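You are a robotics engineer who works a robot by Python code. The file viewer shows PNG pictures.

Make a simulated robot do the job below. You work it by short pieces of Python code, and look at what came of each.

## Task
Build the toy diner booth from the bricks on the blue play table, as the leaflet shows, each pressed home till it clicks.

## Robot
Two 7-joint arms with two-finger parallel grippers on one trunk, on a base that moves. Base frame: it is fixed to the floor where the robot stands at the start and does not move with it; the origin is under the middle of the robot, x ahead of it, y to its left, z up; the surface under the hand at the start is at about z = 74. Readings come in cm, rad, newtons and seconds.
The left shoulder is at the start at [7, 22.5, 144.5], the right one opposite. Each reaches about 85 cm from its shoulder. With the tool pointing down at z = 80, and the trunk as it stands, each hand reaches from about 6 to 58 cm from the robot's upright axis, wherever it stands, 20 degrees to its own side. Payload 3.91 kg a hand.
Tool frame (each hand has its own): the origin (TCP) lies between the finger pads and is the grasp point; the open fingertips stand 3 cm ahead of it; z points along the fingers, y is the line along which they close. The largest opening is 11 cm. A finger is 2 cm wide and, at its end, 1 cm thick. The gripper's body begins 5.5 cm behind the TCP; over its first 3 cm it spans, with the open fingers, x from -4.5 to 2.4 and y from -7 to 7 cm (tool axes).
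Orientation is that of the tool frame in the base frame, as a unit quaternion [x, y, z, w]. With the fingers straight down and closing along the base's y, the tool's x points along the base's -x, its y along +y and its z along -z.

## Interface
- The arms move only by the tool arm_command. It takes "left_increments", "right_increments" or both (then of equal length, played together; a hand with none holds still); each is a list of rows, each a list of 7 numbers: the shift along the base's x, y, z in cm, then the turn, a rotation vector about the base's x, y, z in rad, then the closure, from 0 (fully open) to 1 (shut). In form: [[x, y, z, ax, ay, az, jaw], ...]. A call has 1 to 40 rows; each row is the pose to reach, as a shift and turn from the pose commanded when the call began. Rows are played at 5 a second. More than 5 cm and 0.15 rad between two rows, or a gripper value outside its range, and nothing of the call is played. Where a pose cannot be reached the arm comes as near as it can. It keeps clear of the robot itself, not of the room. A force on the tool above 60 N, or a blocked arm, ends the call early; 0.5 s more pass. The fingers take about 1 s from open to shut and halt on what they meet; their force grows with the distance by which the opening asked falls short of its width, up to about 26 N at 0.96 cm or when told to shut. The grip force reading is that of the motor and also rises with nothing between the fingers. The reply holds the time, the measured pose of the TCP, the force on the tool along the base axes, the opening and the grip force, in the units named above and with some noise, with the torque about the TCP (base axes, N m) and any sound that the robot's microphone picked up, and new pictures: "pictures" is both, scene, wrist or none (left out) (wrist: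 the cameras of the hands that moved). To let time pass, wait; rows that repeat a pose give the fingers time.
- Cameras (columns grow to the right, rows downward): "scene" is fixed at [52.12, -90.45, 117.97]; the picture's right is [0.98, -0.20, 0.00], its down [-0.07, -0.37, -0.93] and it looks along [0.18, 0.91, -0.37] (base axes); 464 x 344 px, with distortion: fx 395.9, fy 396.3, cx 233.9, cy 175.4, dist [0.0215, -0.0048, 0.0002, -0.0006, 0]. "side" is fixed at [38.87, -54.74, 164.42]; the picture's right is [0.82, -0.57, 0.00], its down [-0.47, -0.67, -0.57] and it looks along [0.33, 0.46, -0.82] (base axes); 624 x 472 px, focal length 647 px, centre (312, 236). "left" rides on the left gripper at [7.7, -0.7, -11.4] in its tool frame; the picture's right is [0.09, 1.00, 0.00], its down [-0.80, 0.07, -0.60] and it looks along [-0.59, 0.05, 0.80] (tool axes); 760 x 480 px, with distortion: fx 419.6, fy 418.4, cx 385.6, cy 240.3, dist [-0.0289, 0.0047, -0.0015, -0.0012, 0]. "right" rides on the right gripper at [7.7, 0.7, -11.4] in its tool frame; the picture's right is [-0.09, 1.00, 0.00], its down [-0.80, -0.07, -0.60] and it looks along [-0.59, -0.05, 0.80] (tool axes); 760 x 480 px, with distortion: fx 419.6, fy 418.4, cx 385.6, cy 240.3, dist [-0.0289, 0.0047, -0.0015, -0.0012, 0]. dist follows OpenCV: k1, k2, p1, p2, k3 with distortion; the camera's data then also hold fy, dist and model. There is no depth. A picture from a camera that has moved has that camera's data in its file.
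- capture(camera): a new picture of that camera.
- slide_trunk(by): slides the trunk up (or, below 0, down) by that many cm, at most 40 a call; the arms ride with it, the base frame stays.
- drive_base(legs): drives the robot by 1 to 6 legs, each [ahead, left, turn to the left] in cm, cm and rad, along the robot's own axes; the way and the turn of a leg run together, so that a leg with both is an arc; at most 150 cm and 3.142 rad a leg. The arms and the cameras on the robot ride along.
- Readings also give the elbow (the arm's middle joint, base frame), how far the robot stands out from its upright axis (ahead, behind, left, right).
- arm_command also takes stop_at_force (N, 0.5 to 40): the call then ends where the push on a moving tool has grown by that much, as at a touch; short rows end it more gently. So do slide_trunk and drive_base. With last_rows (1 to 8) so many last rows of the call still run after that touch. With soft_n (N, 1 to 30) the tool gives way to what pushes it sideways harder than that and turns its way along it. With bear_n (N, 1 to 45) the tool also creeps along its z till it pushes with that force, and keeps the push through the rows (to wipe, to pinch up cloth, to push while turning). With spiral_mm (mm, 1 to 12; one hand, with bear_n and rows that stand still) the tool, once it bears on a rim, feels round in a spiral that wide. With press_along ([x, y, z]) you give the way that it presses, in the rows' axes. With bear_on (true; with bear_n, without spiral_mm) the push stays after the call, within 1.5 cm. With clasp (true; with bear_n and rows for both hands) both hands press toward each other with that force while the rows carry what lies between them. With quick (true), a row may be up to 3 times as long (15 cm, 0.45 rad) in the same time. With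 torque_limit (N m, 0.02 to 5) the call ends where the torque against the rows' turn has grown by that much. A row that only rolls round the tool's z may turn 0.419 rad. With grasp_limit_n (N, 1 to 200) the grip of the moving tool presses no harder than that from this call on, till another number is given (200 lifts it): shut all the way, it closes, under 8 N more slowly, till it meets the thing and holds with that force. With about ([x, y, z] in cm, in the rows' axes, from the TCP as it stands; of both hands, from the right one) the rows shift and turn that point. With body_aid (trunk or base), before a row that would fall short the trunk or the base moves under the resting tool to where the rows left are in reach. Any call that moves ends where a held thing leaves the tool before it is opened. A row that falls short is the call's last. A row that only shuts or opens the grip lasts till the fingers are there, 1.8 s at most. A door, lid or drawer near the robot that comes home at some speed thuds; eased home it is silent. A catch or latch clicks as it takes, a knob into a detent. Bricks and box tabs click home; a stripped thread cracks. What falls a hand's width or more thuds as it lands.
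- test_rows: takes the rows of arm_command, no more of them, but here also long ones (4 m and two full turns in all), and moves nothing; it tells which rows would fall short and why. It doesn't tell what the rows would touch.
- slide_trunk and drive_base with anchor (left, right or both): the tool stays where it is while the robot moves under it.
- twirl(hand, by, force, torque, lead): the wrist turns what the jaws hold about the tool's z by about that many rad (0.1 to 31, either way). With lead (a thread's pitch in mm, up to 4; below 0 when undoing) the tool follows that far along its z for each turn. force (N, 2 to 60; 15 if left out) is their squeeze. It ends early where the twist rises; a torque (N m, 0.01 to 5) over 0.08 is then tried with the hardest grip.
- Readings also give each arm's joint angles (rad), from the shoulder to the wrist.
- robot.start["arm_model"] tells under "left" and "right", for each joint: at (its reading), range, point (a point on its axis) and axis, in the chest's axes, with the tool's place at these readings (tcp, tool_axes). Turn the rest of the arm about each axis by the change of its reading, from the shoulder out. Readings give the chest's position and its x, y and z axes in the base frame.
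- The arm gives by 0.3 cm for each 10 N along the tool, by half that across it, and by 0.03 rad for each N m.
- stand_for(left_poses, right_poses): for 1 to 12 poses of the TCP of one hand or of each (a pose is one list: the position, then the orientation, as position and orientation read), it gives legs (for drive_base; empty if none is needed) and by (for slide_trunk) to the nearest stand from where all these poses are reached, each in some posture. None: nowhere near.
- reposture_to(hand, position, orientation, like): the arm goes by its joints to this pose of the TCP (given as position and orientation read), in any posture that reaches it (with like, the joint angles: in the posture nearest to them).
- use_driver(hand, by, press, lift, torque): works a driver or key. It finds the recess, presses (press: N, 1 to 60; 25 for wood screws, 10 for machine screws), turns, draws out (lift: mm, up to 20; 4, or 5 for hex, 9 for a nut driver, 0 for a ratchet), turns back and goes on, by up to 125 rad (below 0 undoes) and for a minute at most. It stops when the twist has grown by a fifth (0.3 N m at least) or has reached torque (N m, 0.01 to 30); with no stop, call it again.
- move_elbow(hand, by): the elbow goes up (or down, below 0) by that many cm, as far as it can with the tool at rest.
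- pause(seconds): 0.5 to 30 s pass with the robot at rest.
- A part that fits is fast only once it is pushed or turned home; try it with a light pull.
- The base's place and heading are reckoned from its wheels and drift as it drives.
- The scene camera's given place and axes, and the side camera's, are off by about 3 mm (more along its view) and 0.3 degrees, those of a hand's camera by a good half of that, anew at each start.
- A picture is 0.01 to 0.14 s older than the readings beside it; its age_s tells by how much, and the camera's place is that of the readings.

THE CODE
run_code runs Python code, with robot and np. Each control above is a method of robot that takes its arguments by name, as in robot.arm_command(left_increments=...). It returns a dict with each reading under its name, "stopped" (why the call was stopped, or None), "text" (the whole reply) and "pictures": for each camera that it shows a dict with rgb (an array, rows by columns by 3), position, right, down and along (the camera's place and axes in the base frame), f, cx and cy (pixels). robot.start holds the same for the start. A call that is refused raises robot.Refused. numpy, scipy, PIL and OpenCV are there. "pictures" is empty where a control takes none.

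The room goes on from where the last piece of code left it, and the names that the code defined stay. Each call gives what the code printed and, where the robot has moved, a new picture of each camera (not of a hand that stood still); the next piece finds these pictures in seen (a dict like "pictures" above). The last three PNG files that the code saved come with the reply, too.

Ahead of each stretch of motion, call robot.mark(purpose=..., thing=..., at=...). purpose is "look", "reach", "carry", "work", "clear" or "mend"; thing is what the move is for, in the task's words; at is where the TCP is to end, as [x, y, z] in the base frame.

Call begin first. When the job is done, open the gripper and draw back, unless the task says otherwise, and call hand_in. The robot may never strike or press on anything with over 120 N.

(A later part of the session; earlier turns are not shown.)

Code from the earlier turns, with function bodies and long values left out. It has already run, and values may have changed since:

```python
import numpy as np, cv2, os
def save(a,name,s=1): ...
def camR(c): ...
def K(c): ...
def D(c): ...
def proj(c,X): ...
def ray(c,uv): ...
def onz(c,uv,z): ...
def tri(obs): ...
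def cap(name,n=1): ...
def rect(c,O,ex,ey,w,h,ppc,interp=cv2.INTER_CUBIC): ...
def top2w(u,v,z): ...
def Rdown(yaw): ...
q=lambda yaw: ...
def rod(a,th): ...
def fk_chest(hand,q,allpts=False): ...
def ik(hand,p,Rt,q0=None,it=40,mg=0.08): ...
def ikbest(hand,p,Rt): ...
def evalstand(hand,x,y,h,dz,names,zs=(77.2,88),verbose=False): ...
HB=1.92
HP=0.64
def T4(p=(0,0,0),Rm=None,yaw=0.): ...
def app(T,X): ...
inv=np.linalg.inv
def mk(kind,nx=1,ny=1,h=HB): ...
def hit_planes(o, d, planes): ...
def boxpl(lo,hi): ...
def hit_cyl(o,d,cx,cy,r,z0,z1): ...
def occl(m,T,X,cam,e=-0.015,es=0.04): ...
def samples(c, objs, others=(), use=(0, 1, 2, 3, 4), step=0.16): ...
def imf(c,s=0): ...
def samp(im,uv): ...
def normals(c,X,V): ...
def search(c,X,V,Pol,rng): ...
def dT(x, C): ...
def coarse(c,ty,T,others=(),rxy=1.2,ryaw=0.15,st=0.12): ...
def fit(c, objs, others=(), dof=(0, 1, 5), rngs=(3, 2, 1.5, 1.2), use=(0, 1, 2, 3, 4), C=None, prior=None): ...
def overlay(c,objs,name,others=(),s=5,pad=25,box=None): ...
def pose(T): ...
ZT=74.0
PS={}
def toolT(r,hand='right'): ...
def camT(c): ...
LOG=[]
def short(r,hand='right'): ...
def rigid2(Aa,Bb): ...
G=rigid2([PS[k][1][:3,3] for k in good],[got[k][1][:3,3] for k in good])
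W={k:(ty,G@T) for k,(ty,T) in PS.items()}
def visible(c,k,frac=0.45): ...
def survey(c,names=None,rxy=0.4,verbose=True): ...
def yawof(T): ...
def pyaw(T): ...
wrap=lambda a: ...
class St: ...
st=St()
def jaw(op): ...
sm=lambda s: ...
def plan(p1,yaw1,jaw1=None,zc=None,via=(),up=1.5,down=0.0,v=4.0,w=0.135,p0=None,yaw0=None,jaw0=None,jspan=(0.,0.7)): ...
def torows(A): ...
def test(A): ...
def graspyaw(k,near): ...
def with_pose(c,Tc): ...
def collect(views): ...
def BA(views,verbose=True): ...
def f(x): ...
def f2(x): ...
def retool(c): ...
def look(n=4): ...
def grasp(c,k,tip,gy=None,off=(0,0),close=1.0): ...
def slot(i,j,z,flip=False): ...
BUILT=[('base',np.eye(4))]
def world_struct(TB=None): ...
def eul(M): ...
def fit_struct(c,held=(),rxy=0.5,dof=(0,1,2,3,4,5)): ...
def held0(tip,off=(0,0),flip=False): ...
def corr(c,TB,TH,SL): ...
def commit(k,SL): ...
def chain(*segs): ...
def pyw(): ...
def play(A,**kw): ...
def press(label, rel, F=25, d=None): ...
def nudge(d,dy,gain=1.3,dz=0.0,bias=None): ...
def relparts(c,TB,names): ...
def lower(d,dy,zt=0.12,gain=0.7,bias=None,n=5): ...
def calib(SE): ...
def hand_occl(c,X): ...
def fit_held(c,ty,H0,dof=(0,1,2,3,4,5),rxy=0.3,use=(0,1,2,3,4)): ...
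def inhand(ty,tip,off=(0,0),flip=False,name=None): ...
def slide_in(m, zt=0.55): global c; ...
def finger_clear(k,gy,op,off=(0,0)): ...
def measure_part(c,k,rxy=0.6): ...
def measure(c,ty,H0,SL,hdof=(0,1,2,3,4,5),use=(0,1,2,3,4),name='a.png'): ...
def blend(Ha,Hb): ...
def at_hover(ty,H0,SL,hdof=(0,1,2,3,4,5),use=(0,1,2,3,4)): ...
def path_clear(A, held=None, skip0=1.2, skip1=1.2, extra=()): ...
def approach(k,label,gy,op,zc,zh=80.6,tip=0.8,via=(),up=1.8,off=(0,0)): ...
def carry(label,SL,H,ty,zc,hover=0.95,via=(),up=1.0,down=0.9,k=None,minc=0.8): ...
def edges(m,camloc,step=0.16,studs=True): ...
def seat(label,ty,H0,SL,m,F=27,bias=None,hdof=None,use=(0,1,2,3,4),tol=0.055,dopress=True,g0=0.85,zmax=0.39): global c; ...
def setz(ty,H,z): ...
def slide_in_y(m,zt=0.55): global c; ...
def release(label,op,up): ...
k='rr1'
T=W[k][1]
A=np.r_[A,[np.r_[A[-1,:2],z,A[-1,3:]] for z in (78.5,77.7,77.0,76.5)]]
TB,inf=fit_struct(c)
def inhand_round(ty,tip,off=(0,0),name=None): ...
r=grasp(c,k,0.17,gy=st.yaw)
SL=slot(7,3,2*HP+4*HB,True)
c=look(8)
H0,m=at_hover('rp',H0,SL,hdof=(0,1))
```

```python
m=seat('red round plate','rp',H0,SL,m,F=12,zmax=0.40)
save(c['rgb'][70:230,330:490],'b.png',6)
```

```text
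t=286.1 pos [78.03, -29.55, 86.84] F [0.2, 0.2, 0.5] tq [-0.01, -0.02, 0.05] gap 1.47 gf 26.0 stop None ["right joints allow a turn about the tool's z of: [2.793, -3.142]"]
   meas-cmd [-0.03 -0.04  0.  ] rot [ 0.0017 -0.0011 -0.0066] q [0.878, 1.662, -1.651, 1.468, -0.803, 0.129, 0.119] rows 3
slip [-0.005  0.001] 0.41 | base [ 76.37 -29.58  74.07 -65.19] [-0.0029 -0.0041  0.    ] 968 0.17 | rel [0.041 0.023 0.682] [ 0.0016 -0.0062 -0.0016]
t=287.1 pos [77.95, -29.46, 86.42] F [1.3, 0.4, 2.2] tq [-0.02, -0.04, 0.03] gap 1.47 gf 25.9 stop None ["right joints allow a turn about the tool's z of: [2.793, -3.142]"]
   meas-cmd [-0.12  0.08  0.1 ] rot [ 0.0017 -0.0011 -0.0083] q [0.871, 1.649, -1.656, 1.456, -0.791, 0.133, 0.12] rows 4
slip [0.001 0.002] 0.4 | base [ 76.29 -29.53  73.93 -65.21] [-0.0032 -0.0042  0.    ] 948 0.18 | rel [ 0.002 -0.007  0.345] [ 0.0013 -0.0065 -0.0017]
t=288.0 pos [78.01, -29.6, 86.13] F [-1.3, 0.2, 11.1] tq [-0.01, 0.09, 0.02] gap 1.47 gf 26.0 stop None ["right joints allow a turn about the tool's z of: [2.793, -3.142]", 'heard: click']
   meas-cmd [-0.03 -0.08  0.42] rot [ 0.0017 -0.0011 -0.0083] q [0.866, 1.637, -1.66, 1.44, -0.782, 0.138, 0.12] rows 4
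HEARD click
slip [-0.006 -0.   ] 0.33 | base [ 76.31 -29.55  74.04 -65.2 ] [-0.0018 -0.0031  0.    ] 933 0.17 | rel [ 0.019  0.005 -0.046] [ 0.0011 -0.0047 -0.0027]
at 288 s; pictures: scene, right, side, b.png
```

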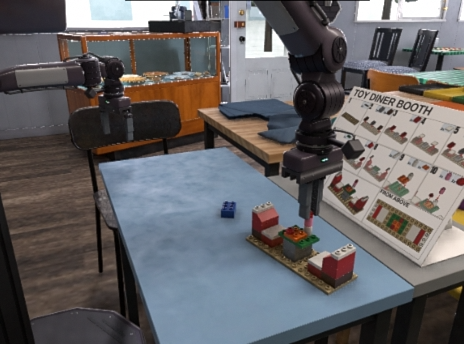

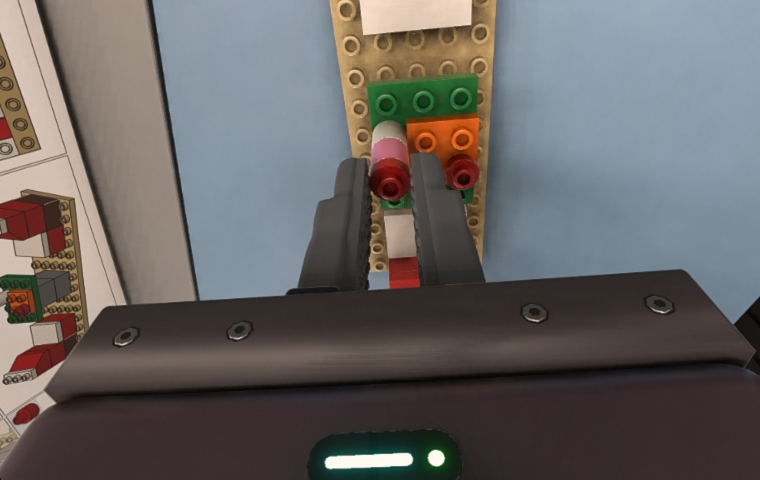

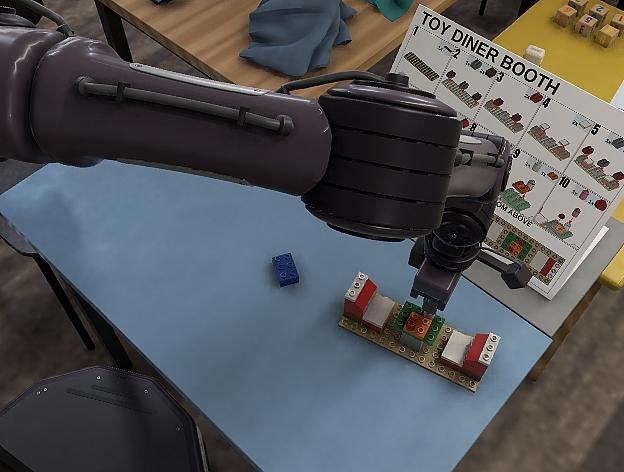

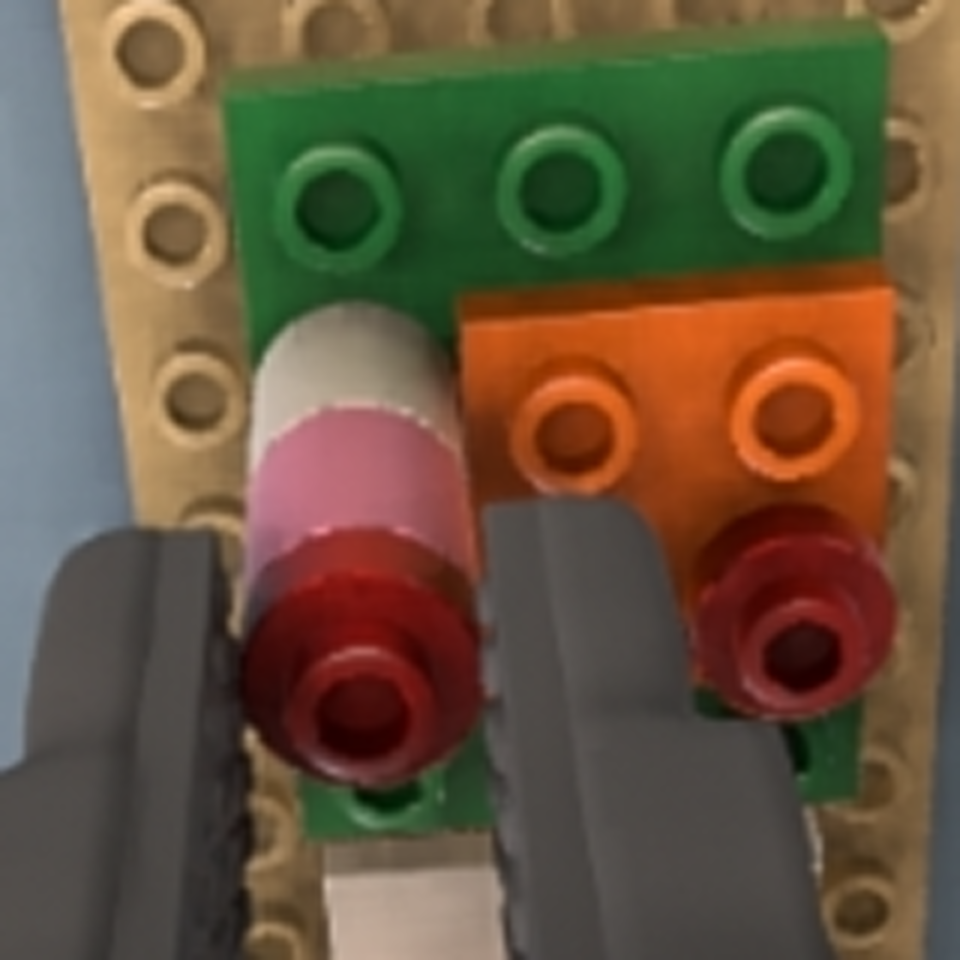

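```python
commit('rr1',SL)
release('red round plate',4.0,0.30)
c=look(); TB,inf=fit_struct(c); print(pose(TB),inf['med']); overlay(c,world_struct(TB),'a.png',s=4,box=(280,20,540,290))
robot.mark(purpose='clear',thing='toy diner booth',at=[62.,-8.,94.])
A=plan([62,-8,94],st.yaw,0.0,zc=94.0,up=2.2); print(path_clear(A)); r=play(A)
S=cap('side',8); C=cap('scene',8)
T0=inv(G)@T4(np.r_[TB[:2,3],ZT],yaw=pyaw(TB))
ims=[]
for cam in (S,C):
    cam.pop('tool',None); Tb,sc=coarse(cam,'base',T0,world_struct(T0)[1:],rxy=0.6,ryaw=0); M,inf=fit(cam,world_struct(Tb),rngs=(2,1.5,1)); print(pose(M@Tb),inf['med'],'start',pose(PS['base'][1]))
ty,T=PS['blue']; M,inf=fit(S,[(ty,T)],rngs=(2,1.5,1)); print('blue',pose(M@T),pose(T))
save(S['rgb'][255:405,320:515],'b.png',6); save(C['rgb'][190:300,235:370],'c.png',8)
print(len(BUILT)-1,'parts;',sum('click' in str(l.get('heard','')) for l in LOG),'clicks;',{str(l.get('heard')) for l in LOG})
```

```text
t=288.9 pos [78.04, -29.46, 86.02] F [0.6, 0.3, 0.9] tq [-0.01, 0.0, -0.03] gap 4.0 gf 0.0 stop None ["right joints allow a turn about the tool's z of: [2.793, -3.142]"]
   meas-cmd [-0.    0.06  0.01] rot [ 0.0028  0.0006 -0.0083] q [0.864, 1.637, -1.66, 1.443, -0.784, 0.136, 0.122] rows 2
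[ 76.32 -29.58  74.02 -65.23] 0.18
(5.21, 'rp', [77.2, -28.4, 92.0])
t=291.6 pos [61.96, -8.0, 93.97] F [0.4, -0.1, -0.2] tq [0.01, -0.01, 0.01] gap 10.96 gf 0.0 stop None ["right joints allow a turn about the tool's z of: [2.094, -3.84]"]
   meas-cmd [-0.04  0.   -0.03] rot [ 0.0038  0.0023 -0.0083] q [0.976, 1.587, -1.492, 2.264, -1.152, -0.314, 0.876] rows 11
[ 76.73 -28.14  74.   -64.09] 0.17 start [ 75.32 -28.03  74.   -64.02]
[ 77.04 -28.18  74.   -64.18] 0.25 start [ 75.32 -28.03  74.   -64.02]
blue [ 66.96  -7.14  74.   -17.57] [ 66.98  -7.12  74.   -17.59]
20 parts; 20 clicks; {'None', 'click'}
at 292 s; pictures: scene, right, side, a.png, b.png, c.png
```

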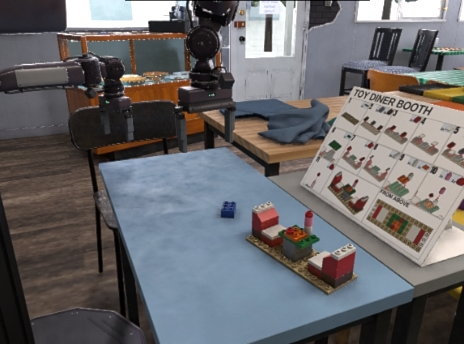

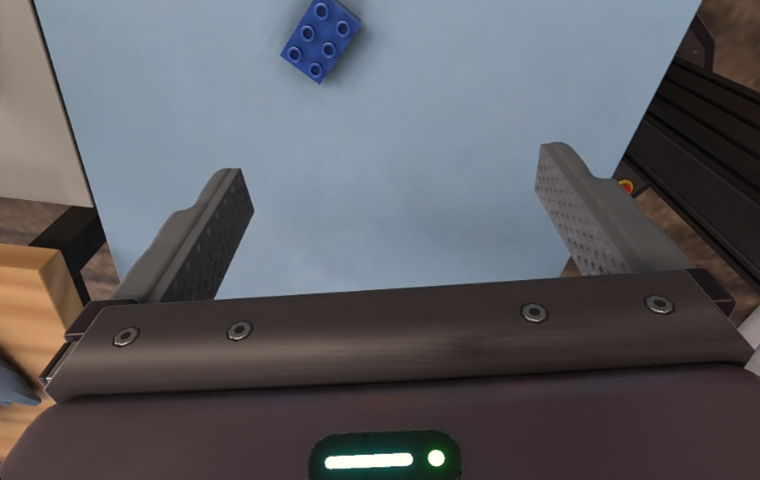

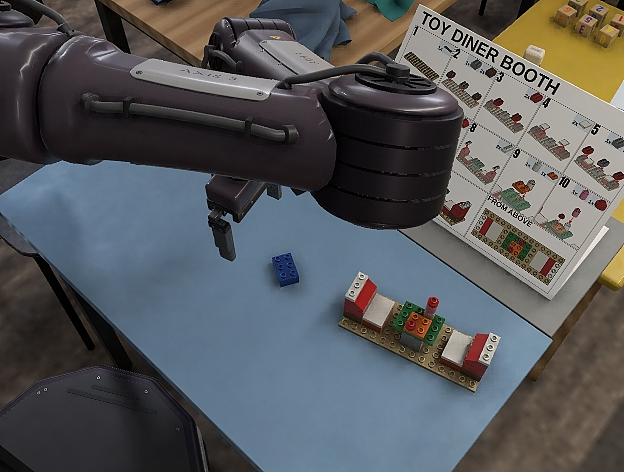

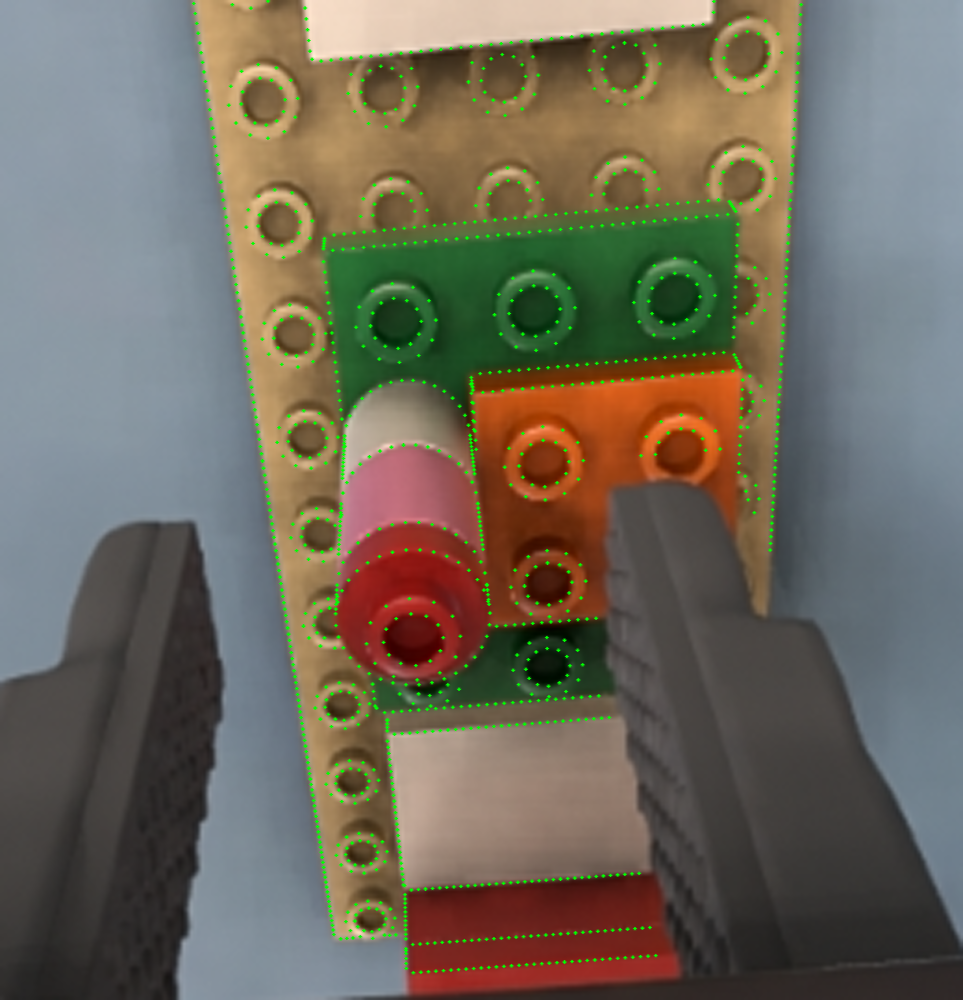

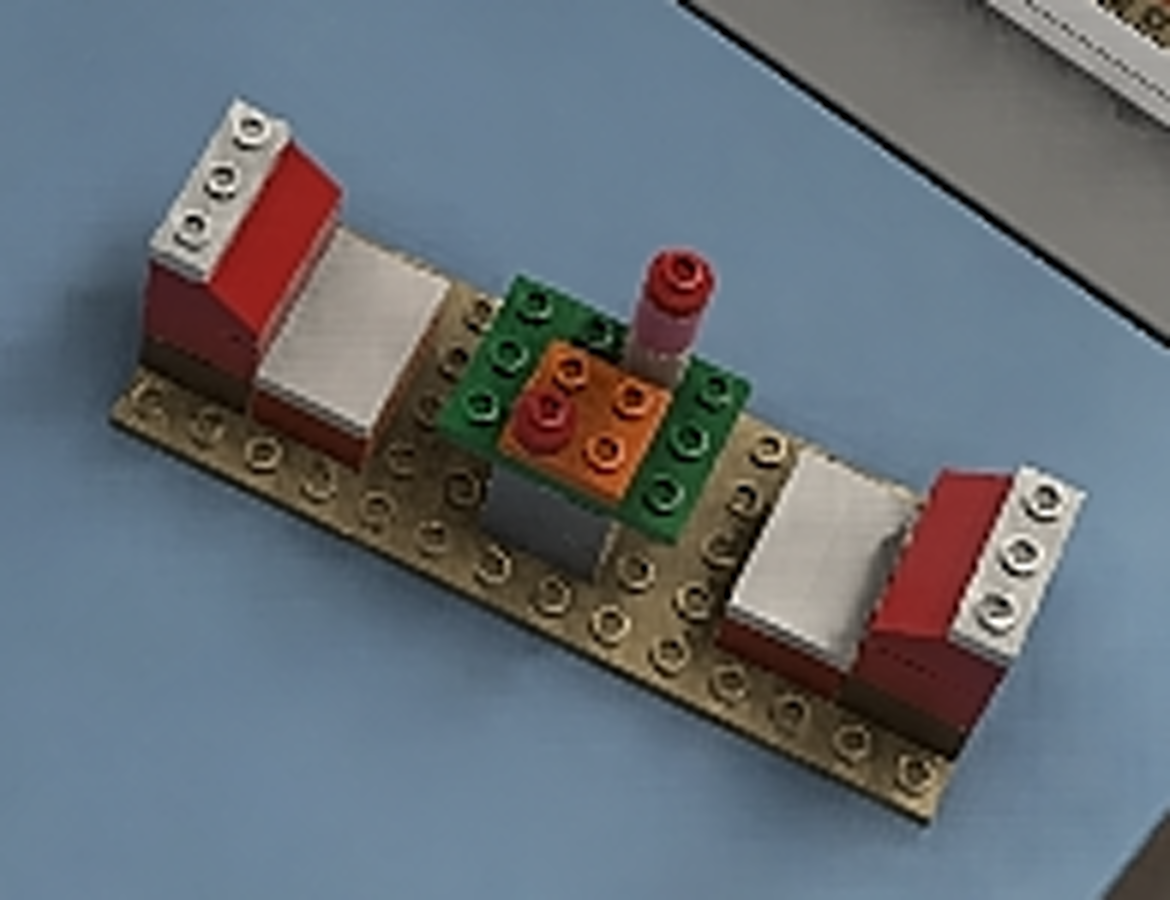

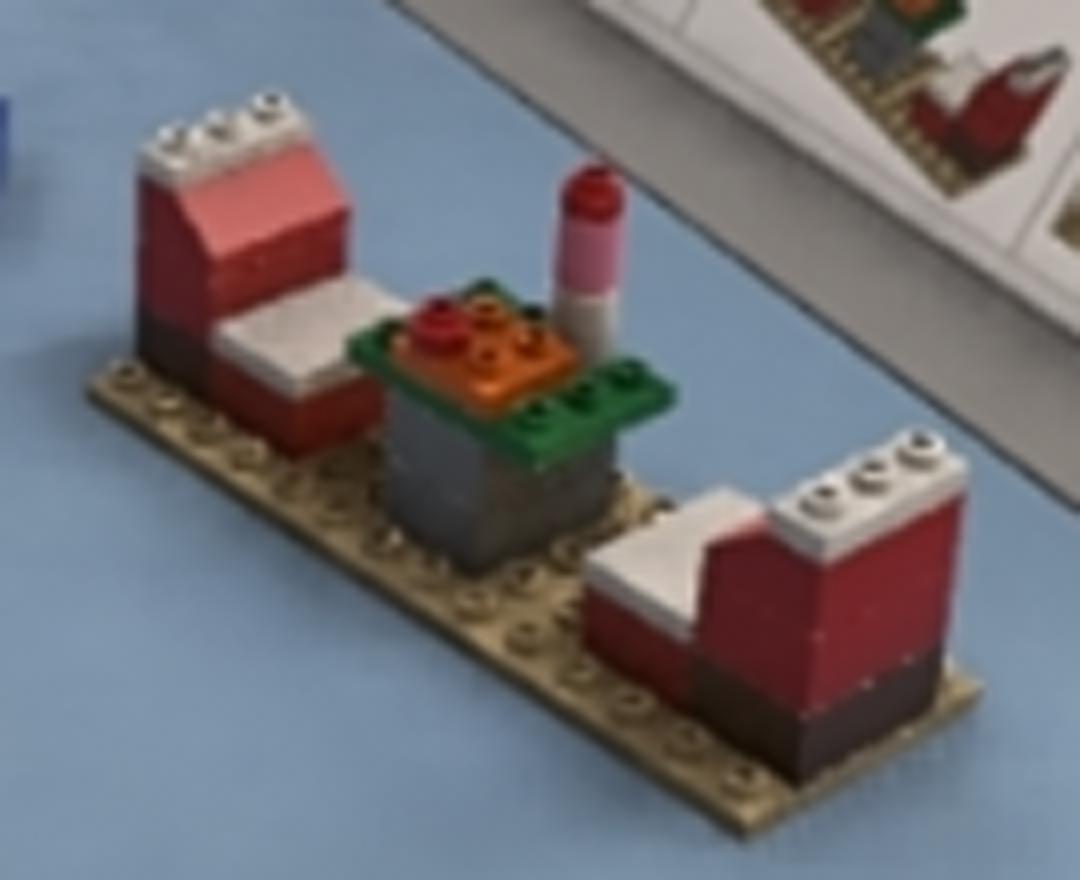

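Request:
hand_in()

```text
Handed in.
```

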